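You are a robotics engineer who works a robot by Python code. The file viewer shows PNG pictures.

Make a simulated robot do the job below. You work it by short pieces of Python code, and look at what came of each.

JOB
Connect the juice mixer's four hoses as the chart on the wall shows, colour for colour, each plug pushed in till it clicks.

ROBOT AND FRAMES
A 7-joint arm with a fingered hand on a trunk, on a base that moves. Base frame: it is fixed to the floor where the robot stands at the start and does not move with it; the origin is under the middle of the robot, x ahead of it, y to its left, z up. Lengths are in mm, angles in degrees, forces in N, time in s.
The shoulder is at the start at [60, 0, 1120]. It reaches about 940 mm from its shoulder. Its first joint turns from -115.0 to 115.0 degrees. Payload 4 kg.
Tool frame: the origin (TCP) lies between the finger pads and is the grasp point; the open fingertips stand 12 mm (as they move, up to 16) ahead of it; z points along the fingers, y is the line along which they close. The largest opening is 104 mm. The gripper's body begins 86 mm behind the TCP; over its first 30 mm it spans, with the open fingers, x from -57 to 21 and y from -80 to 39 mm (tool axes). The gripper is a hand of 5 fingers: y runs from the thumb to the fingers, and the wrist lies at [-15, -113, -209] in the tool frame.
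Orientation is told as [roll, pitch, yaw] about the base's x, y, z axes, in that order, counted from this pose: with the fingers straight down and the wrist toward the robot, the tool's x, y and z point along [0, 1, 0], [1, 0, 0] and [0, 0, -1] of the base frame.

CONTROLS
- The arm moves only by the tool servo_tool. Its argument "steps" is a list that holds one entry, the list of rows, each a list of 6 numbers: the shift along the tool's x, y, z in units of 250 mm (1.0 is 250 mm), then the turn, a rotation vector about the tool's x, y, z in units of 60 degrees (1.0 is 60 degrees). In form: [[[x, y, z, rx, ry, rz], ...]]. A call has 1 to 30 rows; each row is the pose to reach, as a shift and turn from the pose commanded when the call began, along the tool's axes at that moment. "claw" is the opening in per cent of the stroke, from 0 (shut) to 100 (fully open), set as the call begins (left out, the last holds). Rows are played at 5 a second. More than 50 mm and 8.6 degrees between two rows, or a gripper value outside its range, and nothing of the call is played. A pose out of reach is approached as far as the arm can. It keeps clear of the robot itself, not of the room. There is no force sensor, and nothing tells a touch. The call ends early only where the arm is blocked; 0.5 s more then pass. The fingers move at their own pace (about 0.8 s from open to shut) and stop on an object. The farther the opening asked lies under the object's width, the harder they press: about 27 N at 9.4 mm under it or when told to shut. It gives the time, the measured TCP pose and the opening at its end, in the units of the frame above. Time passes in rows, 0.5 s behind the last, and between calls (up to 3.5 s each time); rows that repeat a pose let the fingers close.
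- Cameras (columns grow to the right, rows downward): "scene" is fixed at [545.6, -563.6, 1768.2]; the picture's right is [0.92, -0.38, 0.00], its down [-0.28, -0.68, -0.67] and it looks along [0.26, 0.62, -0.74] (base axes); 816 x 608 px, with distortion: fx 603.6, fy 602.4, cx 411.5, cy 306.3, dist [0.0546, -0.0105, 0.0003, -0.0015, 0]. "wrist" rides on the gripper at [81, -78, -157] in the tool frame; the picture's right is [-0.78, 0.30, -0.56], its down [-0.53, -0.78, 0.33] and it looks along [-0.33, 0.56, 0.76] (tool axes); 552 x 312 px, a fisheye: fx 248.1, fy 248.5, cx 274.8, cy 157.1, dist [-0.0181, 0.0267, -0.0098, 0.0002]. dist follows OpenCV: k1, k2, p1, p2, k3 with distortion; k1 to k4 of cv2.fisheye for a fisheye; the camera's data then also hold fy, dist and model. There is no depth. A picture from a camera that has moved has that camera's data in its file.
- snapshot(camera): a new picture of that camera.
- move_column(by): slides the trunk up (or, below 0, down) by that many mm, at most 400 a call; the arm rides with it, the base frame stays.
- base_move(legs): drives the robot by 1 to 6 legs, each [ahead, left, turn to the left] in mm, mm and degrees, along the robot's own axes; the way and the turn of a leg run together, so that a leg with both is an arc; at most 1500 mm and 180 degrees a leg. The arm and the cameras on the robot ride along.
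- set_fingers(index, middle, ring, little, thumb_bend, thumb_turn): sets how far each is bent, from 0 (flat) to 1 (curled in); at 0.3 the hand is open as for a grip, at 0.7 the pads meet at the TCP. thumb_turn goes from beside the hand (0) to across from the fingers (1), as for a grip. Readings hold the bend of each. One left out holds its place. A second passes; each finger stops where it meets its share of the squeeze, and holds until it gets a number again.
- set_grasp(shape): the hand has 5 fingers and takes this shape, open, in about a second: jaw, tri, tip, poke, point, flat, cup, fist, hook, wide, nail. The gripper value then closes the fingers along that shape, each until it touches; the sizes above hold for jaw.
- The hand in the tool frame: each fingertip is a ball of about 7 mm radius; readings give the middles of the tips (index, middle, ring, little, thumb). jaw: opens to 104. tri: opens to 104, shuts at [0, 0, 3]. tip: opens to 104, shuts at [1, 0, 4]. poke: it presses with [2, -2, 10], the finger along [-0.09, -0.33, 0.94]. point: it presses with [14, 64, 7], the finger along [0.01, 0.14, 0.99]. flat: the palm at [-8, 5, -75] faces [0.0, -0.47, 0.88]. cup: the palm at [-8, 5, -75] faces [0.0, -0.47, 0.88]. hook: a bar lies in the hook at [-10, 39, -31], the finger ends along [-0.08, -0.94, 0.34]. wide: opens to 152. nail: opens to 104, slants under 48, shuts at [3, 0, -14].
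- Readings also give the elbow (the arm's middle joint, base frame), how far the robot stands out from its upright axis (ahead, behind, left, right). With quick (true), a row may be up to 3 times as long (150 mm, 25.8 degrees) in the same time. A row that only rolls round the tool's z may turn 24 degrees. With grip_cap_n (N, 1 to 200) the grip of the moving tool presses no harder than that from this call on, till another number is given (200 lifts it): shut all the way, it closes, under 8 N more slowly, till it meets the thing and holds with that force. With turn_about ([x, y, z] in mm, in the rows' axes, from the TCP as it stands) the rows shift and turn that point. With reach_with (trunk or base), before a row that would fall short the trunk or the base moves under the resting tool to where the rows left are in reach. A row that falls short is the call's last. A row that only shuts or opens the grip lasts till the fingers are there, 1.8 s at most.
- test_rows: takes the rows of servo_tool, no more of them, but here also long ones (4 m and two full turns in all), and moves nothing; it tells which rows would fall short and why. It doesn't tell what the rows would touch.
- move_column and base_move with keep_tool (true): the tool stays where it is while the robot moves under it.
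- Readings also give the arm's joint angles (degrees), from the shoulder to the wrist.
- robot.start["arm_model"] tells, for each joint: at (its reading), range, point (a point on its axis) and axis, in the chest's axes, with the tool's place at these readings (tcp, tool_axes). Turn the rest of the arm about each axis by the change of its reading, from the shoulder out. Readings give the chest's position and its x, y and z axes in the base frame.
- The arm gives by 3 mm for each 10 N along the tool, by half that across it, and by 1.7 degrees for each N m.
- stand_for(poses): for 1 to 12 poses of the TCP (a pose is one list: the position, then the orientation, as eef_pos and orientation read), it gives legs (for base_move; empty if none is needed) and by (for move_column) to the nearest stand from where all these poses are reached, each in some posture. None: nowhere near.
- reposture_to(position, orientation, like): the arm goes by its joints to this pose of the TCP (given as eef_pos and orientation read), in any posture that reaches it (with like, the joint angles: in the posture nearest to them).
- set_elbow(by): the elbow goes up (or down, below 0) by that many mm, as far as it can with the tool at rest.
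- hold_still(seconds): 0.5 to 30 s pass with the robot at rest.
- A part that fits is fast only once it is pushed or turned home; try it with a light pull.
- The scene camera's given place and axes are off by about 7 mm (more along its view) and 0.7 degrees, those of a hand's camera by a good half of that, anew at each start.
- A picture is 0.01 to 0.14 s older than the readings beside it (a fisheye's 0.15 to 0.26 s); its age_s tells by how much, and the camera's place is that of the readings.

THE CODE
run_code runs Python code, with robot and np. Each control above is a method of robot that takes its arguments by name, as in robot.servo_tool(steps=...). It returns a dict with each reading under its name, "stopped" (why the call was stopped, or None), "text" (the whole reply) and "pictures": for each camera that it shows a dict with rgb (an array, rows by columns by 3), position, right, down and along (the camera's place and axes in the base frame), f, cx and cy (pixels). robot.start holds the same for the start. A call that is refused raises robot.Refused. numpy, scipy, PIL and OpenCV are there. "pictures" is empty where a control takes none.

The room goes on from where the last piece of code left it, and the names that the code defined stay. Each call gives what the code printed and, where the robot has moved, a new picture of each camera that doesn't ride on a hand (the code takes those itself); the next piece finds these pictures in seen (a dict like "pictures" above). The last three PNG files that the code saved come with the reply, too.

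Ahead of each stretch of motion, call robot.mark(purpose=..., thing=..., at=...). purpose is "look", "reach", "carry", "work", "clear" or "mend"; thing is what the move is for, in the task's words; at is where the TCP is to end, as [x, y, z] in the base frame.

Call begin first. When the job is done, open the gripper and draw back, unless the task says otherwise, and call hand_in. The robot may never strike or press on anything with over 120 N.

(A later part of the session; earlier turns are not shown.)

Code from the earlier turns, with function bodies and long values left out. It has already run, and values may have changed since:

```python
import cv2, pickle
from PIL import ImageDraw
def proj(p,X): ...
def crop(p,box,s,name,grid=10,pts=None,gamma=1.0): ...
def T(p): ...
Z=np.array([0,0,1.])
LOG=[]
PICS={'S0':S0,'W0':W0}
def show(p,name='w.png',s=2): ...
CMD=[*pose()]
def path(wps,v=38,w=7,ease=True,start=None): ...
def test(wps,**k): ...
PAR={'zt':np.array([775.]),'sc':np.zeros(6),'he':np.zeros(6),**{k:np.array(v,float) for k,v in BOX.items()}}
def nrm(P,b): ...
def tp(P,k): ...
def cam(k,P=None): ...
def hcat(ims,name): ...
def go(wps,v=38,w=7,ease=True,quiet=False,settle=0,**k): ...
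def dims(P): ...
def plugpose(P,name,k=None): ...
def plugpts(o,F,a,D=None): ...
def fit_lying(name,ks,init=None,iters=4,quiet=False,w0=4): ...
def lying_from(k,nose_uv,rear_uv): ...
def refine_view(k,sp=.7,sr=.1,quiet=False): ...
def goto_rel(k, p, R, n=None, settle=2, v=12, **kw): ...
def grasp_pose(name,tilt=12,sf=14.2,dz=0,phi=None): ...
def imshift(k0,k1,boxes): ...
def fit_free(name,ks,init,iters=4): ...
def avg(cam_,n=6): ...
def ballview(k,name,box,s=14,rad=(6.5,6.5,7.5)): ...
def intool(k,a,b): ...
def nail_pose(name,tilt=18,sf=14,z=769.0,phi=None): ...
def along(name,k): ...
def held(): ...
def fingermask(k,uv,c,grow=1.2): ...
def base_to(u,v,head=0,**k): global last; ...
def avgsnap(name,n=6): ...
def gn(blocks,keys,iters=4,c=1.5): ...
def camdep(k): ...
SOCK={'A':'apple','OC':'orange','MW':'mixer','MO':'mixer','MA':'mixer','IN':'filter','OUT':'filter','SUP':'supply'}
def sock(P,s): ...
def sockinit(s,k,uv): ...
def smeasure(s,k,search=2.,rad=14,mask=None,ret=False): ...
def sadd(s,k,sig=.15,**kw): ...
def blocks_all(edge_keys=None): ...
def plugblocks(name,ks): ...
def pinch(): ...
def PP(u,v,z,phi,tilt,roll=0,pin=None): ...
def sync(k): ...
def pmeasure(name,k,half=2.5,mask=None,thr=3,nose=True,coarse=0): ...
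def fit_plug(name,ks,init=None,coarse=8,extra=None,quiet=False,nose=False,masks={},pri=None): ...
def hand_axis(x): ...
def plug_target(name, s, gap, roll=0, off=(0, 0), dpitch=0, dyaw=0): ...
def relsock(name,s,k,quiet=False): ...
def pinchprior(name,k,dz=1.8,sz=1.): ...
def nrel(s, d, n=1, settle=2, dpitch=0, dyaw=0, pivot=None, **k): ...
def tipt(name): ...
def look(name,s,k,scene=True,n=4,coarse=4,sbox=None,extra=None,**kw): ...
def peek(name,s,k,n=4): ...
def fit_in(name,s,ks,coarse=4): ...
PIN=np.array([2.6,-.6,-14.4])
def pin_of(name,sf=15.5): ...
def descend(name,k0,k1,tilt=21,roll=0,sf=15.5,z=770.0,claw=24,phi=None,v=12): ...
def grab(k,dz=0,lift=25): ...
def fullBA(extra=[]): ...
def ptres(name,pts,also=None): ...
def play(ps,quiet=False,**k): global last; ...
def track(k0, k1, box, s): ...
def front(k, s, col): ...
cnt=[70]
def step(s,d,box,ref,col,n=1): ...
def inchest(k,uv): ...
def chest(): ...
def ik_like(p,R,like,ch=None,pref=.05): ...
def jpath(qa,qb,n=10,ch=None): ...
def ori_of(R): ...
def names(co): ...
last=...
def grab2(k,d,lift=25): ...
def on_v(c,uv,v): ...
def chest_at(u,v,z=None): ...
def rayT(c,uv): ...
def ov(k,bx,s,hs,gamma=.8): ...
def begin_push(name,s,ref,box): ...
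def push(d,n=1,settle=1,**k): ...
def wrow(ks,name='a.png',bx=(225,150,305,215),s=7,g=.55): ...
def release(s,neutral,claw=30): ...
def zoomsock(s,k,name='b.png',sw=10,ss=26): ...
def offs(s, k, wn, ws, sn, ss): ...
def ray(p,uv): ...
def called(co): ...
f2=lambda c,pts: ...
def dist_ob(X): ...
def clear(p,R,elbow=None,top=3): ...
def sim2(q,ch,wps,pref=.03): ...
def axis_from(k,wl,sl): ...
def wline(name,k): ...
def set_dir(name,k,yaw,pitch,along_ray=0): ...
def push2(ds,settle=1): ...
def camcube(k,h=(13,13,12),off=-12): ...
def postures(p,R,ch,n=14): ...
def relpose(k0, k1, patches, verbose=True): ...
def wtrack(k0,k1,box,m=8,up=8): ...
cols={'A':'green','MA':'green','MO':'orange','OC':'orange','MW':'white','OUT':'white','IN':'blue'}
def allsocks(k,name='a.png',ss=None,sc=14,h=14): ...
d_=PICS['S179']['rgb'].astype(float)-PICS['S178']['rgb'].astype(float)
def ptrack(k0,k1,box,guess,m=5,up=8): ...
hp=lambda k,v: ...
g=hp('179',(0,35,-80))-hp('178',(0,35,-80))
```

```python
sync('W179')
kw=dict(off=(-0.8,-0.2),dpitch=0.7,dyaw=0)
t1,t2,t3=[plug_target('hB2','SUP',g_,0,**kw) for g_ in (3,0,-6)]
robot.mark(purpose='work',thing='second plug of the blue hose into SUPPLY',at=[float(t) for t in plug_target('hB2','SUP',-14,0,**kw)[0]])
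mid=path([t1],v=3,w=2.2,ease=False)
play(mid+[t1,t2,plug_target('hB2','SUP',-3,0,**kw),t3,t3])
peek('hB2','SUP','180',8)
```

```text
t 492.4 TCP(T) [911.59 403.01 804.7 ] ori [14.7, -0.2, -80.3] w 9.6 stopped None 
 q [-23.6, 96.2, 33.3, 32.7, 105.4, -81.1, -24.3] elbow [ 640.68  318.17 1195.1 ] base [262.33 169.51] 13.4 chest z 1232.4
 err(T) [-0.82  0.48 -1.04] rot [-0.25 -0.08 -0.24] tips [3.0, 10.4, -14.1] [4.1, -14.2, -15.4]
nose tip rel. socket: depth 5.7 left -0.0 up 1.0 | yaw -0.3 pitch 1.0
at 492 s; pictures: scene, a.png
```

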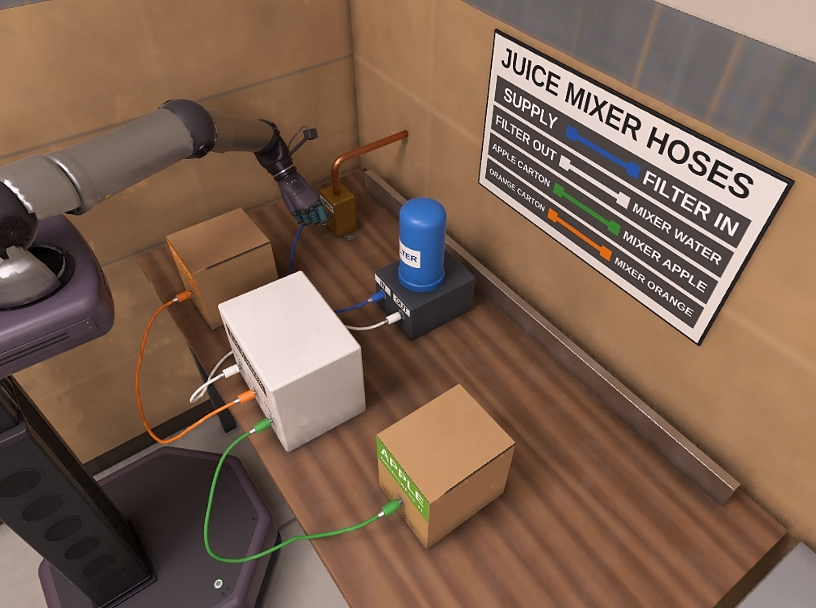

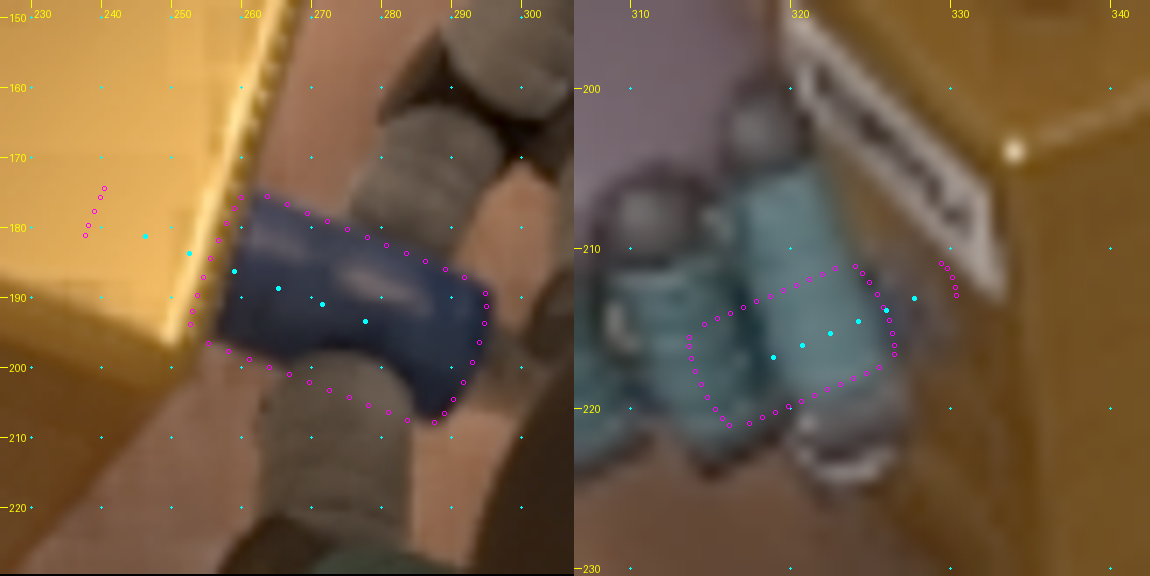

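```python
cnt[0]=180
begin_push('hB2','SUP','180',(296,196,322,222))
push2([(3,0,0),(6,0,0),(9,0,0)],settle=1)
relsock('hB2','SUP','W181')
print('plug rear px',wtrack('W180','W181',(284,186,300,212)))
wrow(['180','181'],bx=(240,150,325,220),s=7)
hcat([crop(PICS['S'+k],(300,190,340,230),14,None,10,gamma=.7) for k in ['180','181']],'b.png')
```

```text
181 cmd 9.0 | scene 6.5 (side -1.6) | wrist 5.4 (l -0.7 u -2.2) | reading 5.9 (l -0.5 u -0.3) tips [3.3, 12.9, -13.8] [3.3, -13.2, -15.1] w 10.0 None
nose tip rel. socket: depth 11.0 left -0.7 up -1.3 | yaw -0.4 pitch 0.9
plug rear px [ 2.25 -0.12]
at 494 s; pictures: scene, a.png, b.png
```

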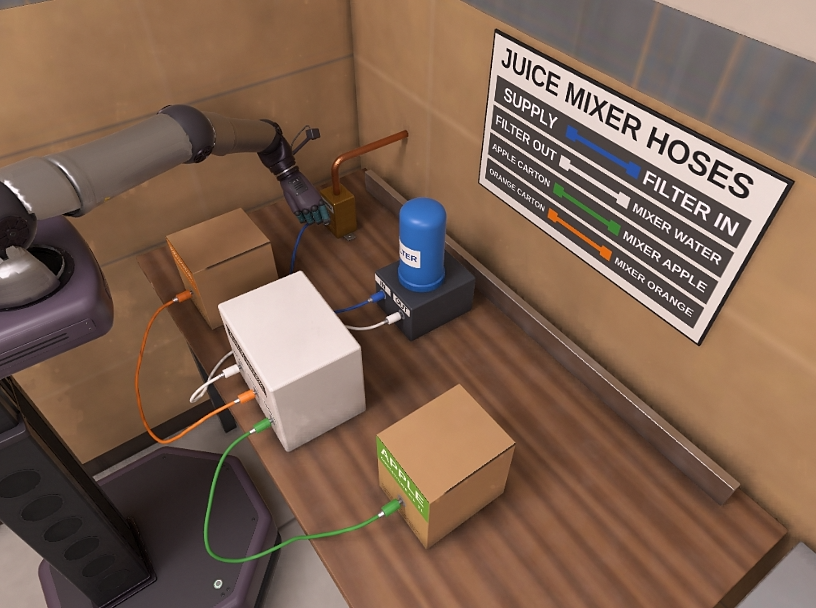

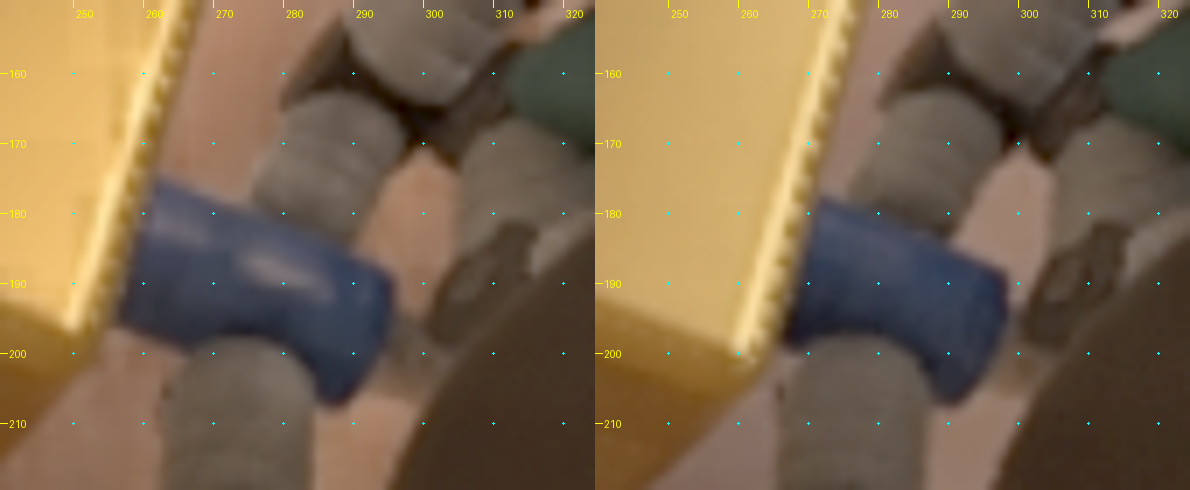

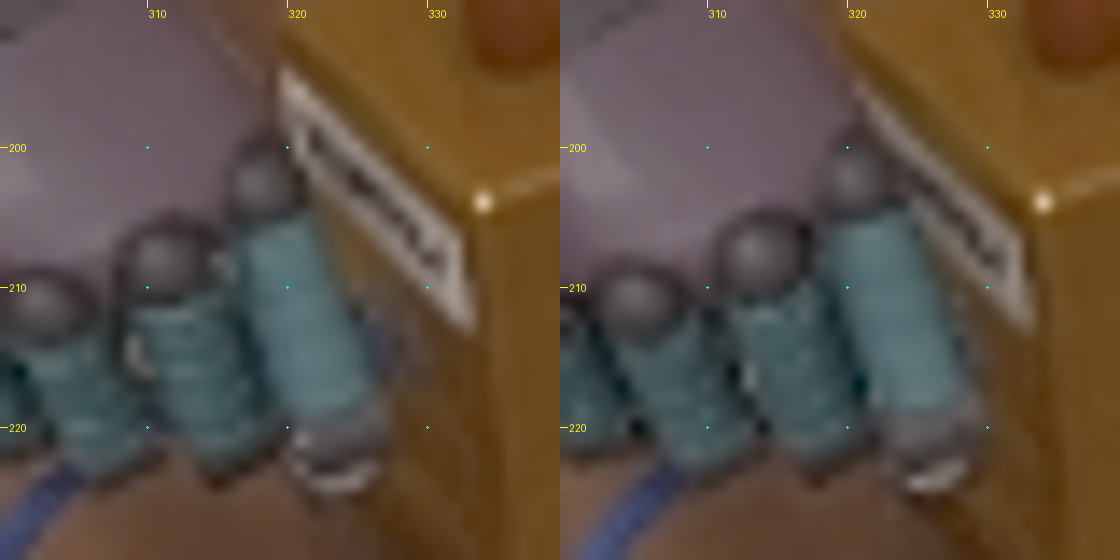

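```python
push2([(2,0,0.3),(4,0,0.5)],settle=1)
relsock('hB2','SUP','W182')
print('plug rear px',wtrack('W180','W182',(284,186,300,212)))
wrow(['181','182'],bx=(240,150,325,220),s=7)
```

```text
182 cmd 13.0 | scene 9.1 (side -1.3) | wrist 9.1 (l -0.5 u -1.7) | reading 9.2 (l 0.1 u -1.0) tips [3.3, 12.9, -13.8] [2.3, -12.6, -17.1] w 10.0 None
nose tip rel. socket: depth 14.8 left -0.5 up -0.7 | yaw -0.4 pitch 0.8
plug rear px [ 2.25 -0.25]
at 494 s; pictures: scene, a.png
```

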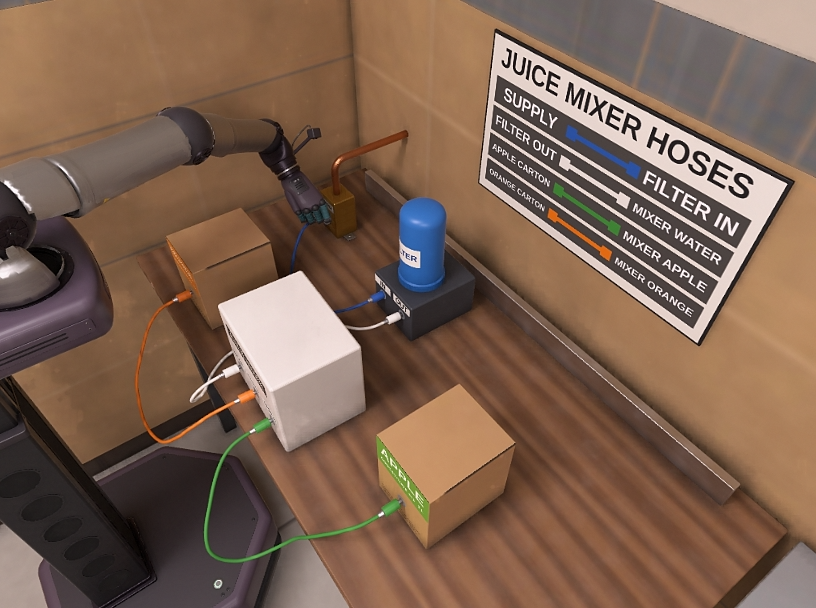

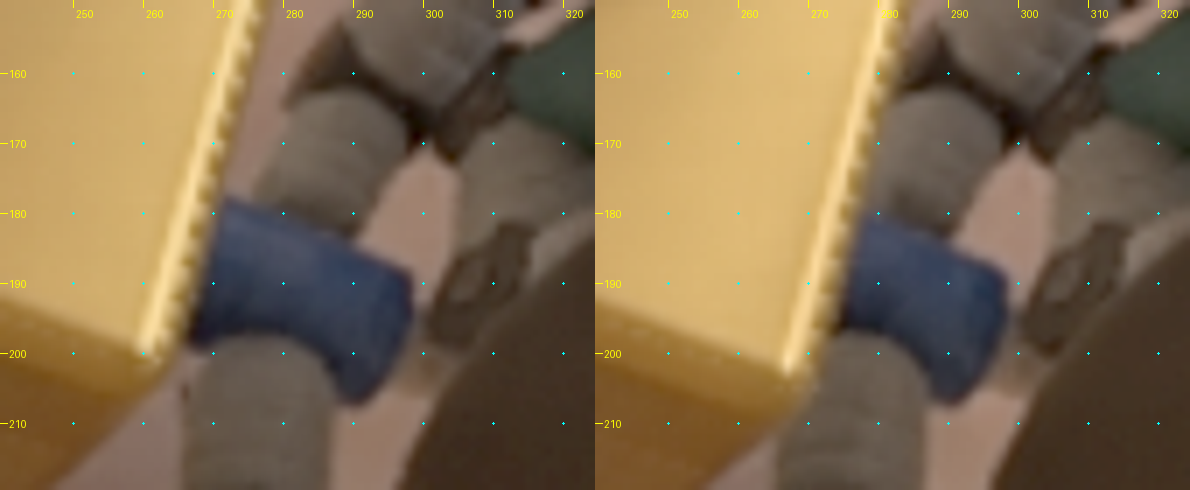

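```python
push2([(3,0,0)],settle=2)
relsock('hB2','SUP','W183')
print('plug rear px',wtrack('W180','W183',(286,186,300,212)))
wrow(['182','183'],bx=(240,150,325,220),s=7)
```

```text
183 cmd 16.0 | scene 10.2 (side -1.4) | wrist 9.8 (l 0.0 u -1.6) | reading 9.4 (l 0.9 u 0.4) tips [3.3, 12.9, -13.8] [1.6, -13.3, -17.0] w 10.1 None
nose tip rel. socket: depth 15.5 left 0.0 up -0.6 | yaw -0.4 pitch 0.8
plug rear px [ 3.   -0.38]
at 495 s; pictures: scene, a.png
```

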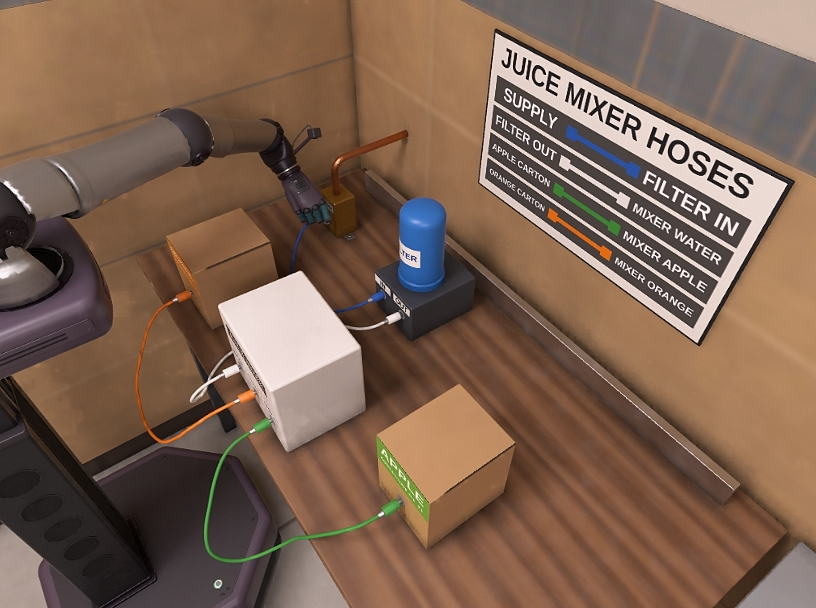

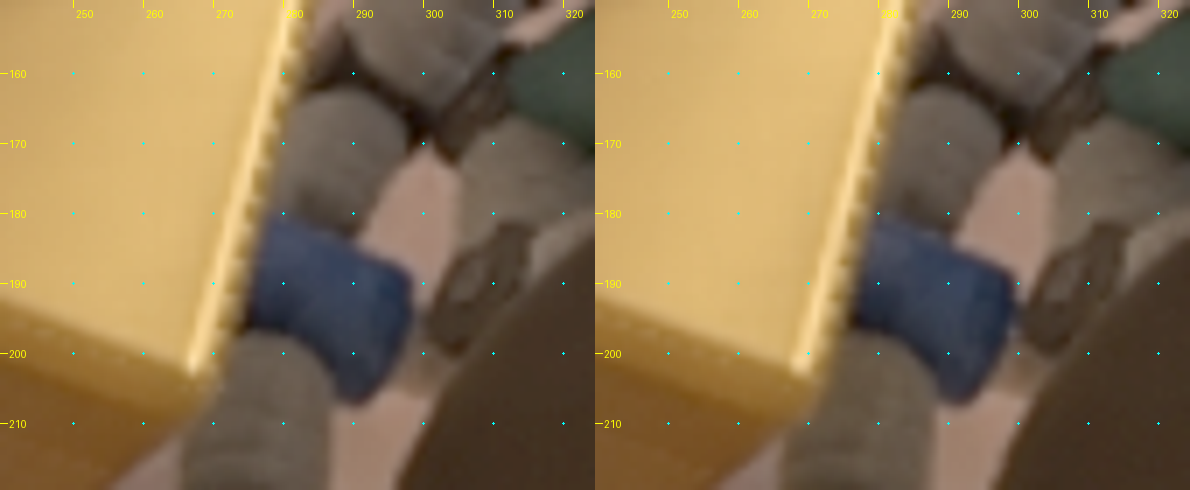

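```python
push2([(-4,0,0),(-8.5,0,0),(-10.5,0,0)],settle=1)
relsock('hB2','SUP','W184')
print('plug rear px',wtrack('W180','W184',(284,186,300,212)))
wrow(['183','184'],bx=(240,150,325,220),s=7)
```

```text
184 cmd 5.5 | scene 8.2 (side -0.9) | wrist 8.4 (l -0.3 u -0.9) | reading 8.8 (l 0.1 u 0.9) tips [3.3, 12.9, -13.8] [3.9, -14.0, -15.7] w 9.5 None
nose tip rel. socket: depth 14.1 left -0.3 up 0.1 | yaw -0.4 pitch 0.9
plug rear px [ 1.88 -0.38]
at 496 s; pictures: scene, a.png
```

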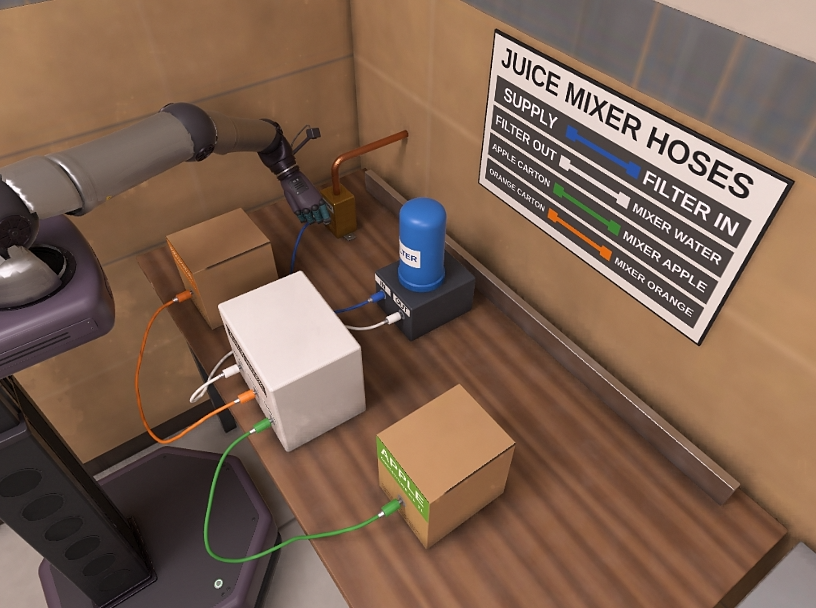

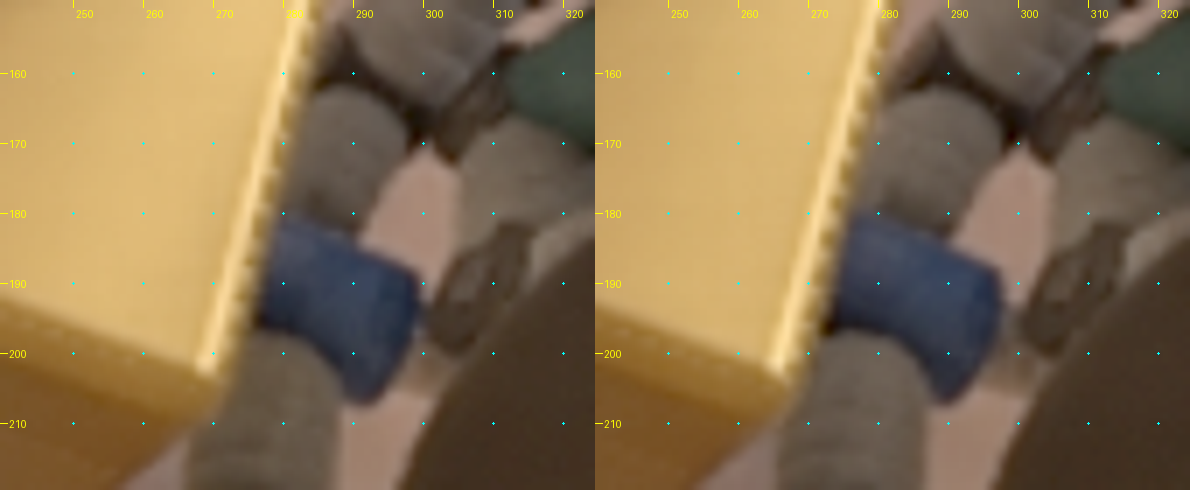

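```python
print([k for k in last.keys()])
JK=[k_ for k_ in last if 'joint' in k_][0]
def phi_of(R):
    x_=T(R[:,0]); y_=T(R[:,1]); return np.round([np.degrees(np.arctan2(x_[1],x_[0])),np.degrees(np.arcsin(x_[2])),np.degrees(np.arcsin(y_[2]))],1)
for s,i in dict(A=38,MA=70,OUT=100,MW=112,OC=129,MO=149,IN=165).items():
    p,R,r=LOG[i]; print(s,'sock',T(sock(PAR,s)).round(1),'n',T(nrm(PAR,SOCK[s])).round(3),'TCP',T(p).round(1),'phi,tilt,y-rise',phi_of(R),'chest',T(np.array(r['chest position'])).round(),'q',np.round(r[JK]))
print({k:np.round(v,1) for k,v in PAR.items() if k[0]=='h'})
```

```text
['stopped', 'text', 'time', 'eef_pos', 'orientation', 'gripper_width', 'shape', 'bend', 'fingertips', 'joint angles', 'elbow', "joints allow a turn about the tool's z of", 'trunk travel left (down, up)', 'robot x, y, heading', 'stands out', 'chest position', 'chest axes', 'pictures']
A sock [ 654.9 -315.6  819.1] n [1. 0. 0.] TCP [ 642.9 -315.1  804.8] phi,tilt,y-rise [-6.5 15.   0.2] chest [ 197. -235. 1234.] q [ -8.  70.  -1. 110.  85. -39.  24.]
MA sock [552.6 -54.2 819.3] n [ 1.   -0.04  0.  ] TCP [550.3 -49.2 805.6] phi,tilt,y-rise [ -8.3  13.5 -20. ] chest [  70.  -73. 1235.] q [ 23.  76.  36. 109.  71. -53.  13.]
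OUT sock [891.4  21.3 819.5] n [ 1.   -0.02  0.  ] TCP [879.6  18.8 805.7] phi,tilt,y-rise [ 1.3 18.  -0. ] chest [ 216.  171. 1106.] q [  1.  60.  -5.  83. 115. -35. -34.]
MW sock [558.3  90.1 818.9] n [ 1.   -0.04  0.  ] TCP [546.8  95.4 805.2] phi,tilt,y-rise [ -7.3  17.9 -20. ] chest [  32.  170. 1104.] q [  1.  45.  -5. 115. 105. -14. -11.]
OC sock [559.5 335.9 819.6] n [1.   0.01 0.  ] TCP [544.2 341.4 807.5] phi,tilt,y-rise [ -9.1  12.1 -13.9] chest [  63.  170. 1232.] q [  2.  84.  46.  93.  86. -71.  12.]
MO sock [555.4  17.9 819.2] n [ 1.   -0.04  0.  ] TCP [541.6  21.9 808.3] phi,tilt,y-rise [-10.9  10.4 -12. ] chest [  61.  182. 1234.] q [ 36.  71.  26. 103.  76. -46.  -6.]
IN sock [892.9  93.3 819.7] n [ 1.   -0.02  0.  ] TCP [882.9  94.6 808.2] phi,tilt,y-rise [ -4.3   9.9 -10. ] chest [ 261.  174. 1232.] q [ 16.  77.  24.  77.  99. -49. -27.]
{'he': array([-0.7, -2.5, -1.8,  0.1, -0.1,  0.4]), 'hG': array([14.6, -1.5, -7.9, -1.7, 13. ]), 'hG9': array([ 16.1,  -4.8,   6.1, -11.2,   0.6]), 'hG21': array([ 19.2,  -1.4, -12.9,  -5.2,   8.1]), 'hG25': array([ 20.7,  -3.5, -16.5,  -5.3,   5.4]), 'hG26': array([ 21.4,  -1.9, -14. ,   1.1,  13.6]), 'hG27': array([ 19.7,  -1. , -14.2,  -1.4,   2.9]), 'hG39': array([ 18.8,  -1.2, -19.3,  -4. , -11.2]), 'hW1': array([18.2, -0.7, -7.7,  2.5, 18. ]), 'hW2': array([18.1, -0.5, -9. ,  1.5, 18.5]), 'hO1': array([17.4, -1.3, -9.2, -6.3, 14.1]), 'hO2': array([16.5, -1.9, -8.3, -6.5, 11. ]), 'hB1': array([16. ,  0.2, -9.4,  1. ,  8.3]), 'hB2': array([19.3, -1.3, -8.9, -3.5, 13.9])}
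at 496 s; pictures: none, as the robot has not moved
```

```python
PAR['hR']=np.array([19.6,-0.6,-8.6,0,17.])
GAP=dict(A=6.3,MA=5.6,MO=5.0,OC=5.0,MW=5.8,OUT=5.5)
def seg_d(X,a,b):
    t=np.clip((X-a)@(b-a)/((b-a)@(b-a)),0,1); return np.linalg.norm(X-a-t*(b-a))
HO=dict(idxPIP=((10,54,-44),13),idxDIP=((6,40,-24),10),thIP=((2,-54,-25),13),thMP=((6,-60,-60),17),midPIP=((-10,52,-58),12),lit=((-45,25,-45),13))
def nbr(p,R,skip):
    out=[]
    for s in SOCK:
        if s==skip: continue
        X=sock(PAR,s); nn=nrm(PAR,SOCK[s])
        for n_,(c_,r_) in HO.items():
            P_=p+R@np.array(c_,float); out.append((round(min(seg_d(P_,X,X-nn*33)-8.2,seg_d(P_,X,X-nn*70)-4.5)-r_),n_,s))
    return sorted(out)[:2]
def regrip_pose(s,roll,tilt=17,extra=0,off=(0,0),dpitch=0,dyaw=0):
    PAR['hR']=np.array([2.8+16.8*np.cos(np.radians(tilt)),-0.6,-13.3+16.8*np.sin(np.radians(tilt)),0,tilt])
    return plug_target('hR',s,-(14-GAP[s])-extra,roll,off,dpitch,dyaw)
for s in GAP:
    for roll in (0,6,12,18):
        p,R=regrip_pose(s,roll); p2,_=regrip_pose(s,roll,extra=GAP[s]+2.5)
        print(s,roll,nbr(p,R,s),clear(p2,R,None,3))
```

```text
A 0 [(193, 'thMP', 'MA'), (200, 'thIP', 'MA')] [(4, 'index', 'apple'), (6, 'thumb', 'apple'), (9, 'thumb2', 'apple')]
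A 6 [(199, 'thMP', 'MA'), (202, 'thIP', 'MA')] [(4, 'index', 'apple'), (6, 'thumb', 'apple'), (9, 'thumb2', 'apple')]
A 12 [(204, 'thIP', 'MA'), (206, 'thMP', 'MA')] [(4, 'index', 'apple'), (6, 'thumb', 'apple'), (9, 'thumb2', 'apple')]
A 18 [(207, 'thIP', 'MA'), (213, 'thMP', 'MA')] [(4, 'index', 'apple'), (6, 'thumb', 'apple'), (9, 'thumb2', 'apple')]
MA 0 [(1, 'thIP', 'MO'), (22, 'thMP', 'MO')] [(1, 'camera', 'mixer'), (3, 'thumb', 'mixer'), (5, 'index', 'mixer')]
MA 6 [(5, 'thIP', 'MO'), (29, 'thMP', 'MO')] [(3, 'thumb', 'mixer'), (6, 'index', 'mixer'), (6, 'thumb2', 'mixer')]
MA 12 [(10, 'thIP', 'MO'), (37, 'thMP', 'MO')] [(3, 'thumb', 'mixer'), (6, 'thumb2', 'mixer'), (7, 'index', 'mixer')]
MA 18 [(15, 'thIP', 'MO'), (43, 'thMP', 'MO')] [(3, 'thumb', 'mixer'), (7, 'thumb2', 'mixer'), (8, 'index', 'mixer')]
MO 0 [(1, 'thIP', 'MW'), (15, 'idxDIP', 'MA')] [(0, 'camera', 'mixer'), (0, 'thumb', 'mixer'), (2, 'index', 'mixer')]
MO 6 [(5, 'thIP', 'MW'), (8, 'idxPIP', 'MA')] [(0, 'thumb', 'mixer'), (2, 'index', 'mixer'), (3, 'thumb2', 'mixer')]
MO 12 [(2, 'idxPIP', 'MA'), (10, 'thIP', 'MW')] [(0, 'thumb', 'mixer'), (3, 'index', 'mixer'), (4, 'thumb2', 'mixer')]
MO 18 [(-5, 'idxPIP', 'MA'), (7, 'midPIP', 'MA')] [(0, 'thumb', 'mixer'), (3, 'index', 'mixer'), (4, 'thumb2', 'mixer')]
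OC 0 [(171, 'idxPIP', 'MW'), (176, 'midPIP', 'MW')] [(4, 'index', 'carton'), (6, 'thumb', 'carton'), (10, 'thumb2', 'carton')]
OC 6 [(168, 'idxPIP', 'MW'), (171, 'midPIP', 'MW')] [(4, 'index', 'carton'), (6, 'thumb', 'carton'), (10, 'thumb2', 'carton')]
OC 12 [(165, 'idxPIP', 'MW'), (167, 'midPIP', 'MW')] [(4, 'index', 'carton'), (6, 'thumb', 'carton'), (10, 'thumb2', 'carton')]
OC 18 [(162, 'idxPIP', 'MW'), (164, 'midPIP', 'MW')] [(4, 'index', 'carton'), (6, 'thumb', 'carton'), (10, 'thumb2', 'carton')]
MW 0 [(15, 'idxDIP', 'MO'), (15, 'idxPIP', 'MO')] [(-1, 'index', 'mixer'), (-1, 'thumb', 'mixer'), (6, 'thumb2', 'mixer')]
MW 6 [(8, 'idxPIP', 'MO'), (13, 'idxDIP', 'MO')] [(-2, 'thumb', 'mixer'), (-1, 'index', 'mixer'), (3, 'thumb2', 'mixer')]
MW 12 [(2, 'idxPIP', 'MO'), (12, 'idxDIP', 'MO')] [(-2, 'thumb', 'mixer'), (0, 'index', 'mixer'), (1, 'thumb2', 'mixer')]
MW 18 [(-5, 'idxPIP', 'MO'), (6, 'midPIP', 'MO')] [(-2, 'thumb', 'mixer'), (0, 'index', 'mixer'), (1, 'thumb2', 'mixer')]
OUT 0 [(0, 'thIP', 'IN'), (22, 'thMP', 'IN')] [(4, 'thumb', 'filter'), (7, 'thumb2', 'filter'), (9, 'camera', 'cartridge')]
OUT 6 [(5, 'thIP', 'IN'), (29, 'thMP', 'IN')] [(2, 'camera', 'cartridge'), (4, 'thumb', 'filter'), (9, 'thumb2', 'filter')]
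OUT 12 [(10, 'thIP', 'IN'), (36, 'thMP', 'IN')] [(-2, 'camera', 'cartridge'), (4, 'thumb', 'filter'), (11, 'thumb2', 'filter')]
OUT 18 [(15, 'thIP', 'IN'), (43, 'thMP', 'IN')] [(-1, 'camera', 'cartridge'), (4, 'thumb', 'filter'), (14, 'thumb2', 'filter')]
at 496 s; pictures: none, as the robot has not moved
```

```python
def above(pr,h): return (pr[0]-pr[1][:,2]*h,pr[1])
for roll,tl in ((8,21),(8,24),(10,24)):
    p,R=regrip_pose('OUT',roll,tl); p2,_=regrip_pose('OUT',roll,tl,extra=8); print(roll,tl,nbr(p,R,'OUT'),clear(p2,R,None,4))
gO=regrip_pose('OUT',8,23)
p,R=CMD; up=(p-R[:,2]*36,R); print(T(p+R@PIN),T(up[0]+R@PIN))
wl=[PP(878,380,882,-2,16,0)]
wo=[PP(852,230,905,-1,20,4),PP(848,70,893,-1,23,8),above(gO,42)]
q=np.array(last[JK]); q2=sim2(q,chest(),[up]+wl+wo+[gO,regrip_pose('OUT',8,23,extra=12)])
test([up]+wl+wo+[gO,regrip_pose('OUT',8,23,extra=15)])
```

```text
8 21 [(6, 'thIP', 'IN'), (31, 'thMP', 'IN')] [(5, 'thumb', 'filter'), (11, 'camera', 'cartridge'), (12, 'thumb2', 'filter'), (15, 'index', 'filter')]
8 24 [(6, 'thIP', 'IN'), (30, 'thMP', 'IN')] [(5, 'thumb', 'filter'), (14, 'thumb2', 'filter'), (17, 'index', 'filter'), (19, 'camera', 'cartridge')]
10 24 [(8, 'thIP', 'IN'), (33, 'thMP', 'IN')] [(5, 'thumb', 'filter'), (15, 'thumb2', 'filter'), (17, 'index', 'filter'), (18, 'camera', 'cartridge')]
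[916.83 403.18 820.83] [907.77 403.7  855.67]
0 q [-21.  90.  35.  41. 104. -82. -22.] err 0.0 elbow [ 651.  302. 1230.] way (12, 'thumb', 'supply') end [(20, 'thumb', 'supply'), (28, 'index', 'supply')]
1 q [-17.  81.  33.  60. 104. -79. -14.] err 0.0 elbow [ 655.  276. 1288.] way (23, 'thumb', 'supply') end [(52, 'thumb', 'supply'), (60, 'wrist', 'wallL')]
2 q [ -1.  65.  25.  90.  97. -59.  -3.] err 0.0 elbow [ 642.  183. 1379.] way (50, 'palmL', 'carton') end [(53, 'heel', 'carton'), (61, 'palmL', 'carton')]
3 q [ 12.  61.  12.  98.  83. -37.   2.] err 0.0 elbow [ 625.  114. 1400.] way (24, 'heel', 'mixer') end [(24, 'heel', 'mixer'), (28, 'palmL', 'mixer')]
4 q [ 13.  66.   4.  93.  79. -30.   4.] err 0.0 elbow [ 637.  107. 1372.] way (23, 'tube2', 'mixer') end [(23, 'tube2', 'mixer'), (27, 'heel', 'mixer')]
5 q [ 10.  73.   2.  86.  81. -29.   4.] err 0.0 elbow [ 654.  120. 1334.] way (13, 'thumb', 'filter') end [(13, 'thumb', 'filter'), (21, 'thumb2', 'filter')]
6 q [ 10.  74.   2.  84.  85. -29.   0.] err 0.0 elbow [ 656.  121. 1330.] way (1, 'thumb', 'filter') end [(1, 'thumb', 'filter'), (10, 'thumb2', 'filter')]
16 rows: every row is in reach
fingertips at the last pose, as now bent (base frame): [[857.0, 213.0, 820.0], [828.0, 216.0, 858.0], [810.0, 214.0, 858.0], [797.0, 212.0, 859.0], [851.0, 236.0, 825.0]]
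at 496 s; pictures: scene
```

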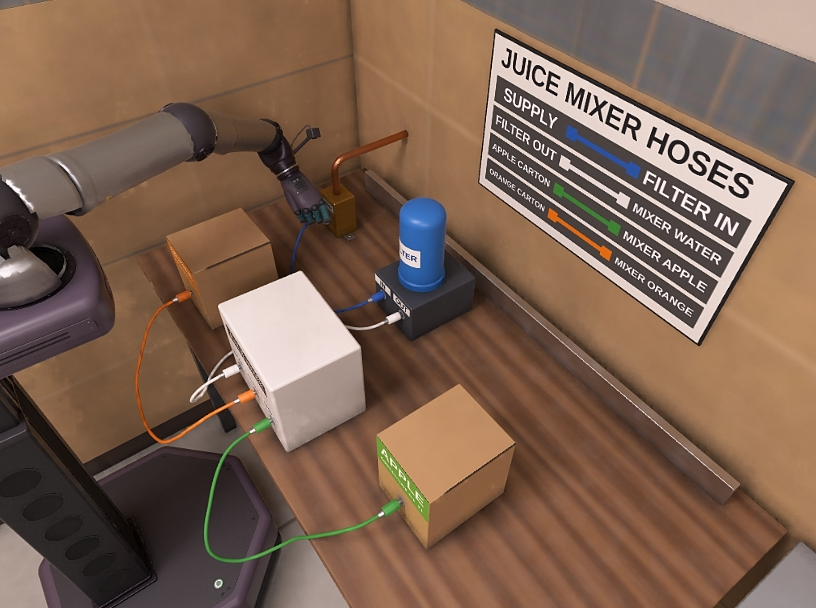

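```python
robot.mark(purpose='clear',thing='blue hose plug in SUPPLY',at=[float(t) for t in wl[0][0]])
p,R,ps=release('SUP',2.8)
ps+=path(wl,start=ps[-1],ease=False)
play(ps+[ps[-1]],claw=26)
avgsnap('185',10); cols['SUP']='blue'
allsocks('S185',ss=['SUP','IN','OUT'],sc=16)
print(front('S185','SUP','B'),front('S185','IN','B'))
show(PICS['W185'],'w.png',2)
```

```text
t 499.1 TCP(T) [881.22 380.72 864.9 ] ori [16.3, -0.3, -78.6] w 27.5 stopped None 
 q [-17.8, 81.2, 31.5, 58.5, 105.1, -78.3, -14.3] elbow [ 650.51  278.63 1286.5 ] base [262.33 169.51] 13.4 chest z 1232.3
 err(T) [ 1.77  1.37 -2.54] rot [-0.31 -0.29  0.05] tips [1.8, 20.9, -14.2] [2.2, -22.5, -14.9]
[-1.17 -1.16] [-0.9  -0.84]
at 499 s; pictures: scene, a.png, w.png
```

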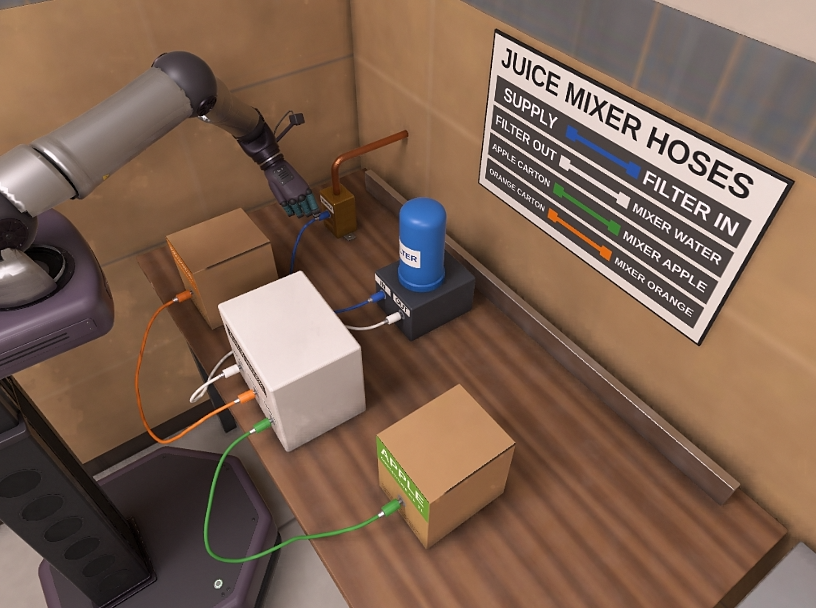

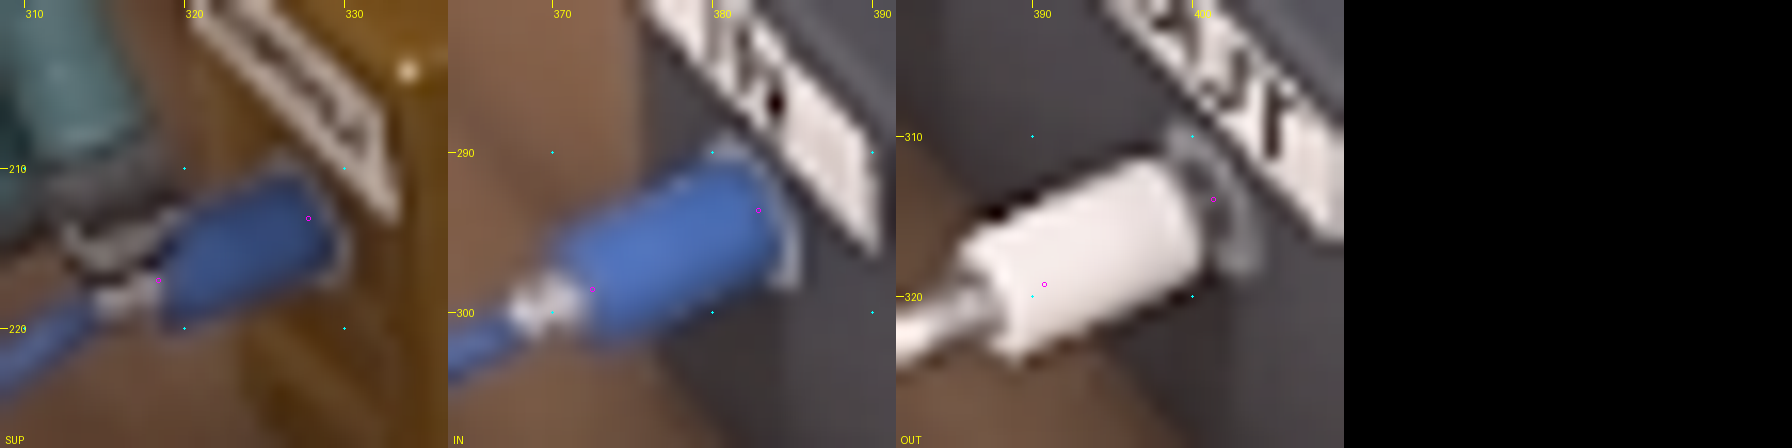

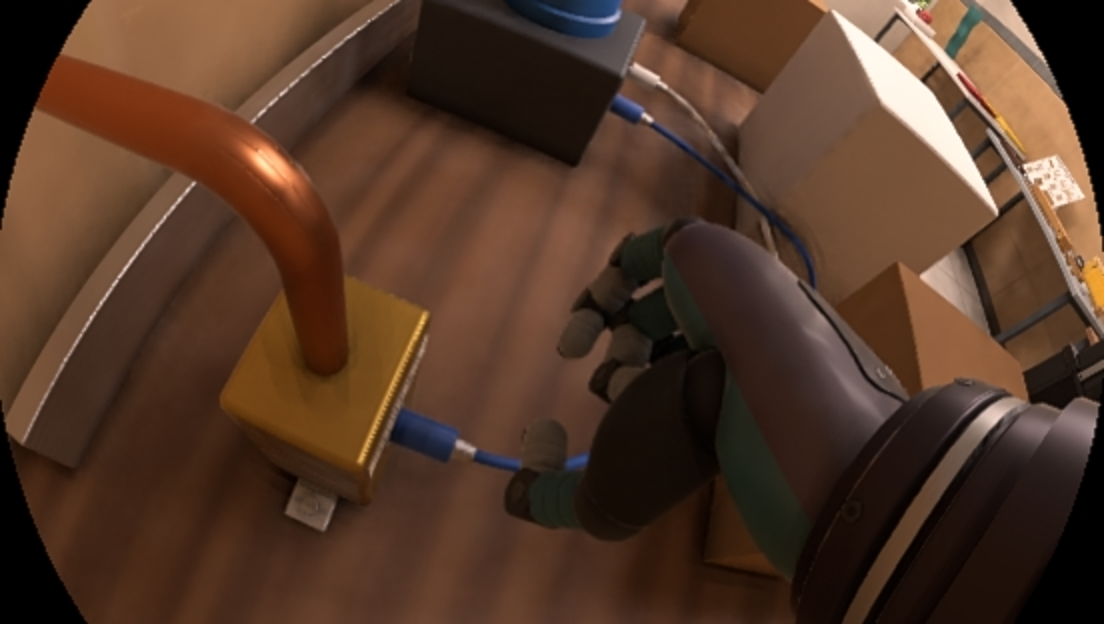

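```python
robot.mark(purpose='mend',thing='white hose plug at FILTER OUT, not yet clicked',at=[float(t) for t in gO[0]])
go(wo,settle=2,claw=24)
avgsnap('186',6); refine_view('W186')
def seatfit(s,k,nm):
    # pose of a plug that sits in socket s, from the wrist picture
    nn=nrm(PAR,SOCK[s]); X=T(sock(PAR,s)-nn*GAP[s]); yw=np.degrees(np.arctan2(T(nn)[1],T(nn)[0]))
    return np.array([*X,yw,0.])
PAR['Wo']=seatfit('OUT','186','Wo')
def ovw(k,nm,bx,s,g=.6):
    c=cam(k); im=crop(c,bx,s,None,10,gamma=g); d=ImageDraw.Draw(im); F,a=plugpose(PAR,nm,k); uv=proj(c,plugpts(c['position'],F,a,dims(PAR))[0])
    for x_,y_ in (uv-[bx[0],bx[1]]+.5)*s: d.ellipse([x_-1.5,y_-1.5,x_+1.5,y_+1.5],fill=(255,0,255))
    return im
hcat([ovw('W186','Wo',(225,150,325,250),6),ovw('S186','Wo',(370,290,415,335),13)],'a.png'); show(PICS['W186'],'w.png',2)
```

```text
t 502.0 TCP(T) [855.51  18.15 845.8 ] ori [23.0, 7.7, -77.8] w 25.4 stopped None 
 q [20.8, 67.7, 15.4, 93.2, 74.4, -38.3, 0.9] elbow [ 623.73   57.95 1366.4 ] base [262.33 169.51] 13.4 chest z 1233.0
 err(T) [0.3  0.19 1.33] rot [-0.3   0.01  0.12] tips [2.0, 19.7, -14.0] [1.3, -21.4, -15.4]
W186 d [ 0.22  1.59  1.04  0.05 -0.01 -0.04] 75 0.13
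at 502 s; pictures: scene, a.png, w.png
```

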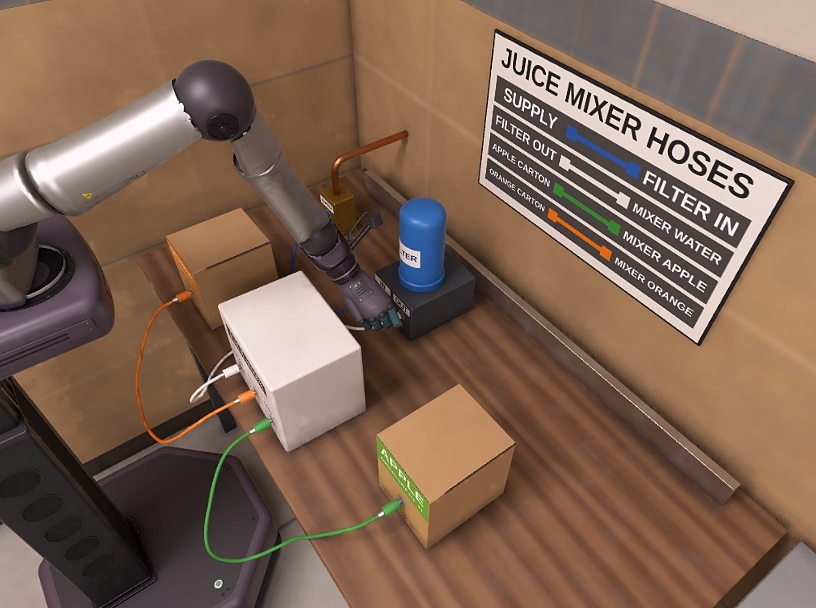

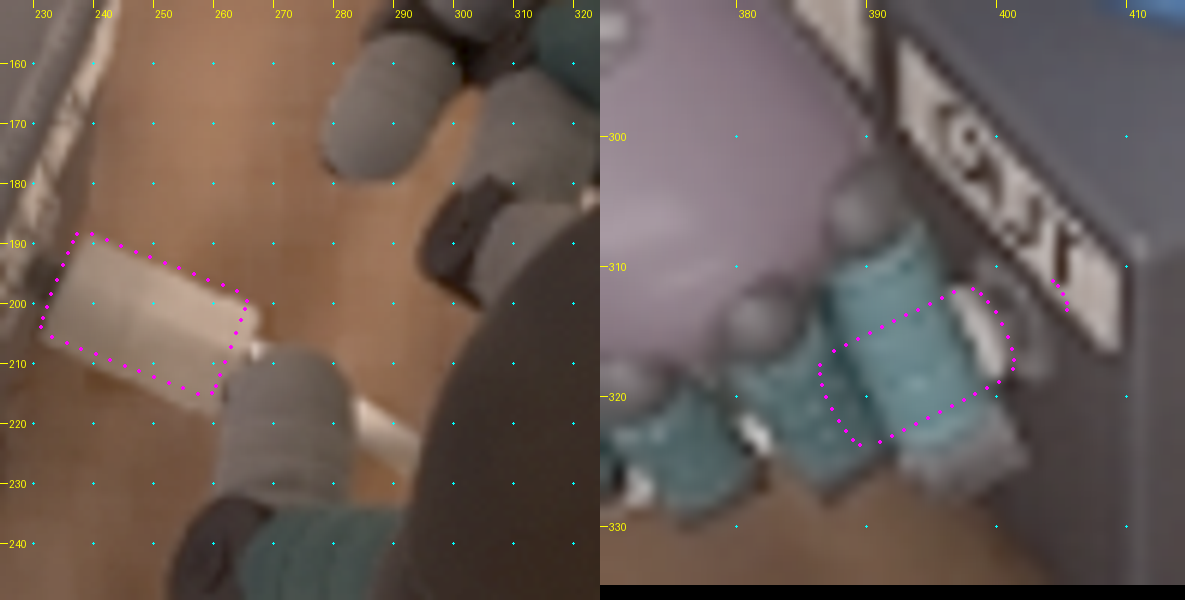

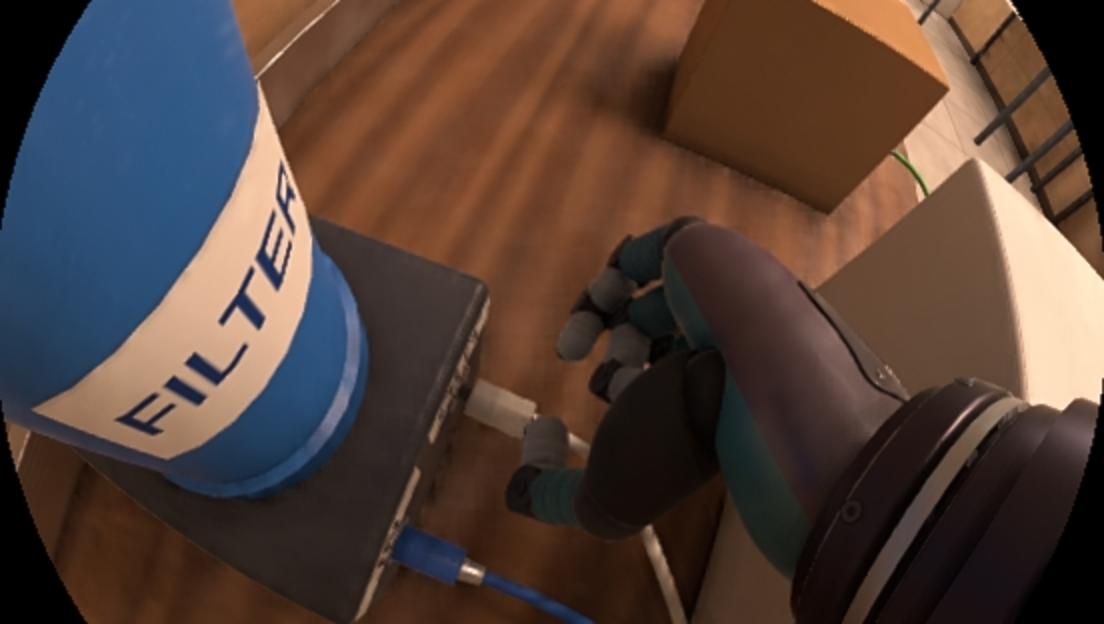

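```python
GAP['OUT']=6.2; sync('W186')
gO=regrip_pose('OUT',8,23,off=(0.4,0))
go([above(gO,16),gO],v=14,w=4,settle=2,claw=24)
avgsnap('187',6); refine_view('W187'); PAR['Wo']=seatfit('OUT','187','Wo'); along('Wo','W187')
relsock('hR','OUT','W187')
hcat([ovw('W187','hR',(230,150,315,230),7),ovw('S187','hR',(370,290,415,335),12)],'a.png')
```

```text
t 503.5 TCP(T) [870.51  21.58 804.1 ] ori [22.7, 8.2, -78.2] w 25.4 stopped None 
 q [19.4, 74.6, 15.1, 86.0, 75.0, -38.0, 0.4] elbow [ 638.93   60.92 1324.9 ] base [262.33 169.51] 13.4 chest z 1233.0
 err(T) [-0.53 -1.81 -2.08] rot [ 0.21  0.29 -0.24] tips [2.0, 19.7, -14.0] [1.3, -21.4, -15.4]
W187 d [-0.03 -0.01  0.36  0.12 -0.06 -0.11] 66 0.14
tips rel. plug front (along, left, up): index,thumb [[-18.7, -21.4, -3.5], [-19.6, 19.1, 3.5]] z [816. 823.]
nose tip rel. socket: depth 7.1 left -1.5 up -0.9 | yaw -0.4 pitch -0.1
at 504 s; pictures: scene, a.png
```

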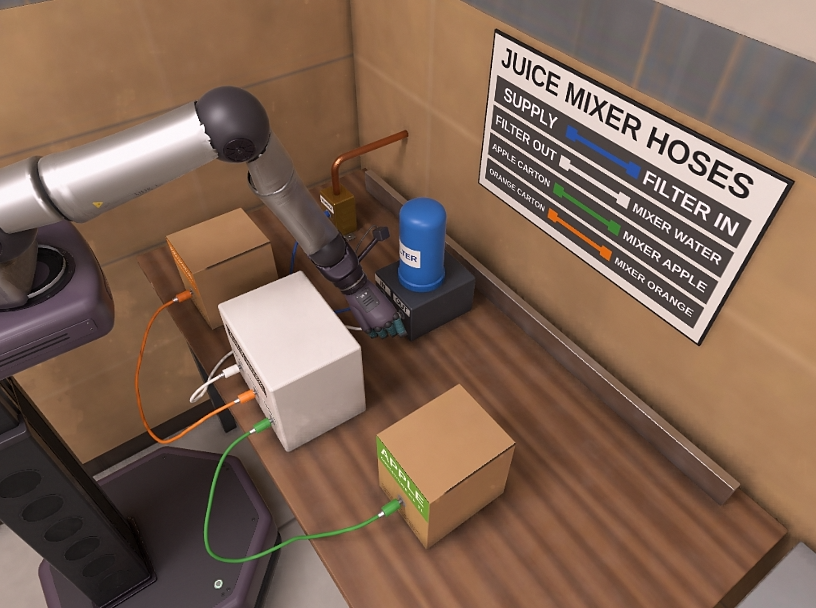

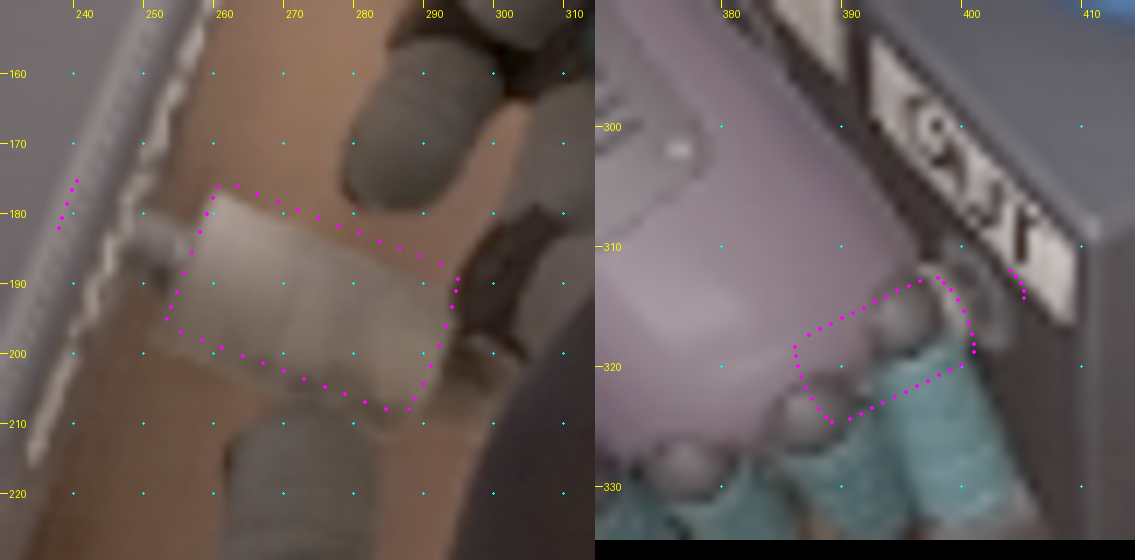

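```python
def pinch(s,d,k):
    nn=nrm(PAR,SOCK[s]); ll=np.cross(Z,nn); p,R=CMD; t=(p+nn*d[0]+ll*d[1]+Z*d[2],R)
    play([t,t,t],claw=0,grip_cap_n=7,quiet=True); w1=last['gripper_width']
    play([t,t],claw=0,grip_cap_n=200,quiet=True); avgsnap(k,5); refine_view('W'+k,quiet=True); cnt[0]=int(k)
    print('width',w1,last['gripper_width'],'tips',last['fingertips'][0],last['fingertips'][4]); relsock('hR',s,'W'+k)
pinch('OUT',(1.6,1.6,0.2),'188')
hcat([ovw('W188','hR',(230,150,315,230),7),ovw('S188','hR',(370,290,415,335),12)],'a.png')
```

```text
width 13.5 9.5 tips [2.3, 11.0, -13.7] [2.9, -14.2, -15.0]
nose tip rel. socket: depth 9.0 left 0.6 up -0.6 | yaw -0.5 pitch -0.0
at 506 s; pictures: scene, a.png
```

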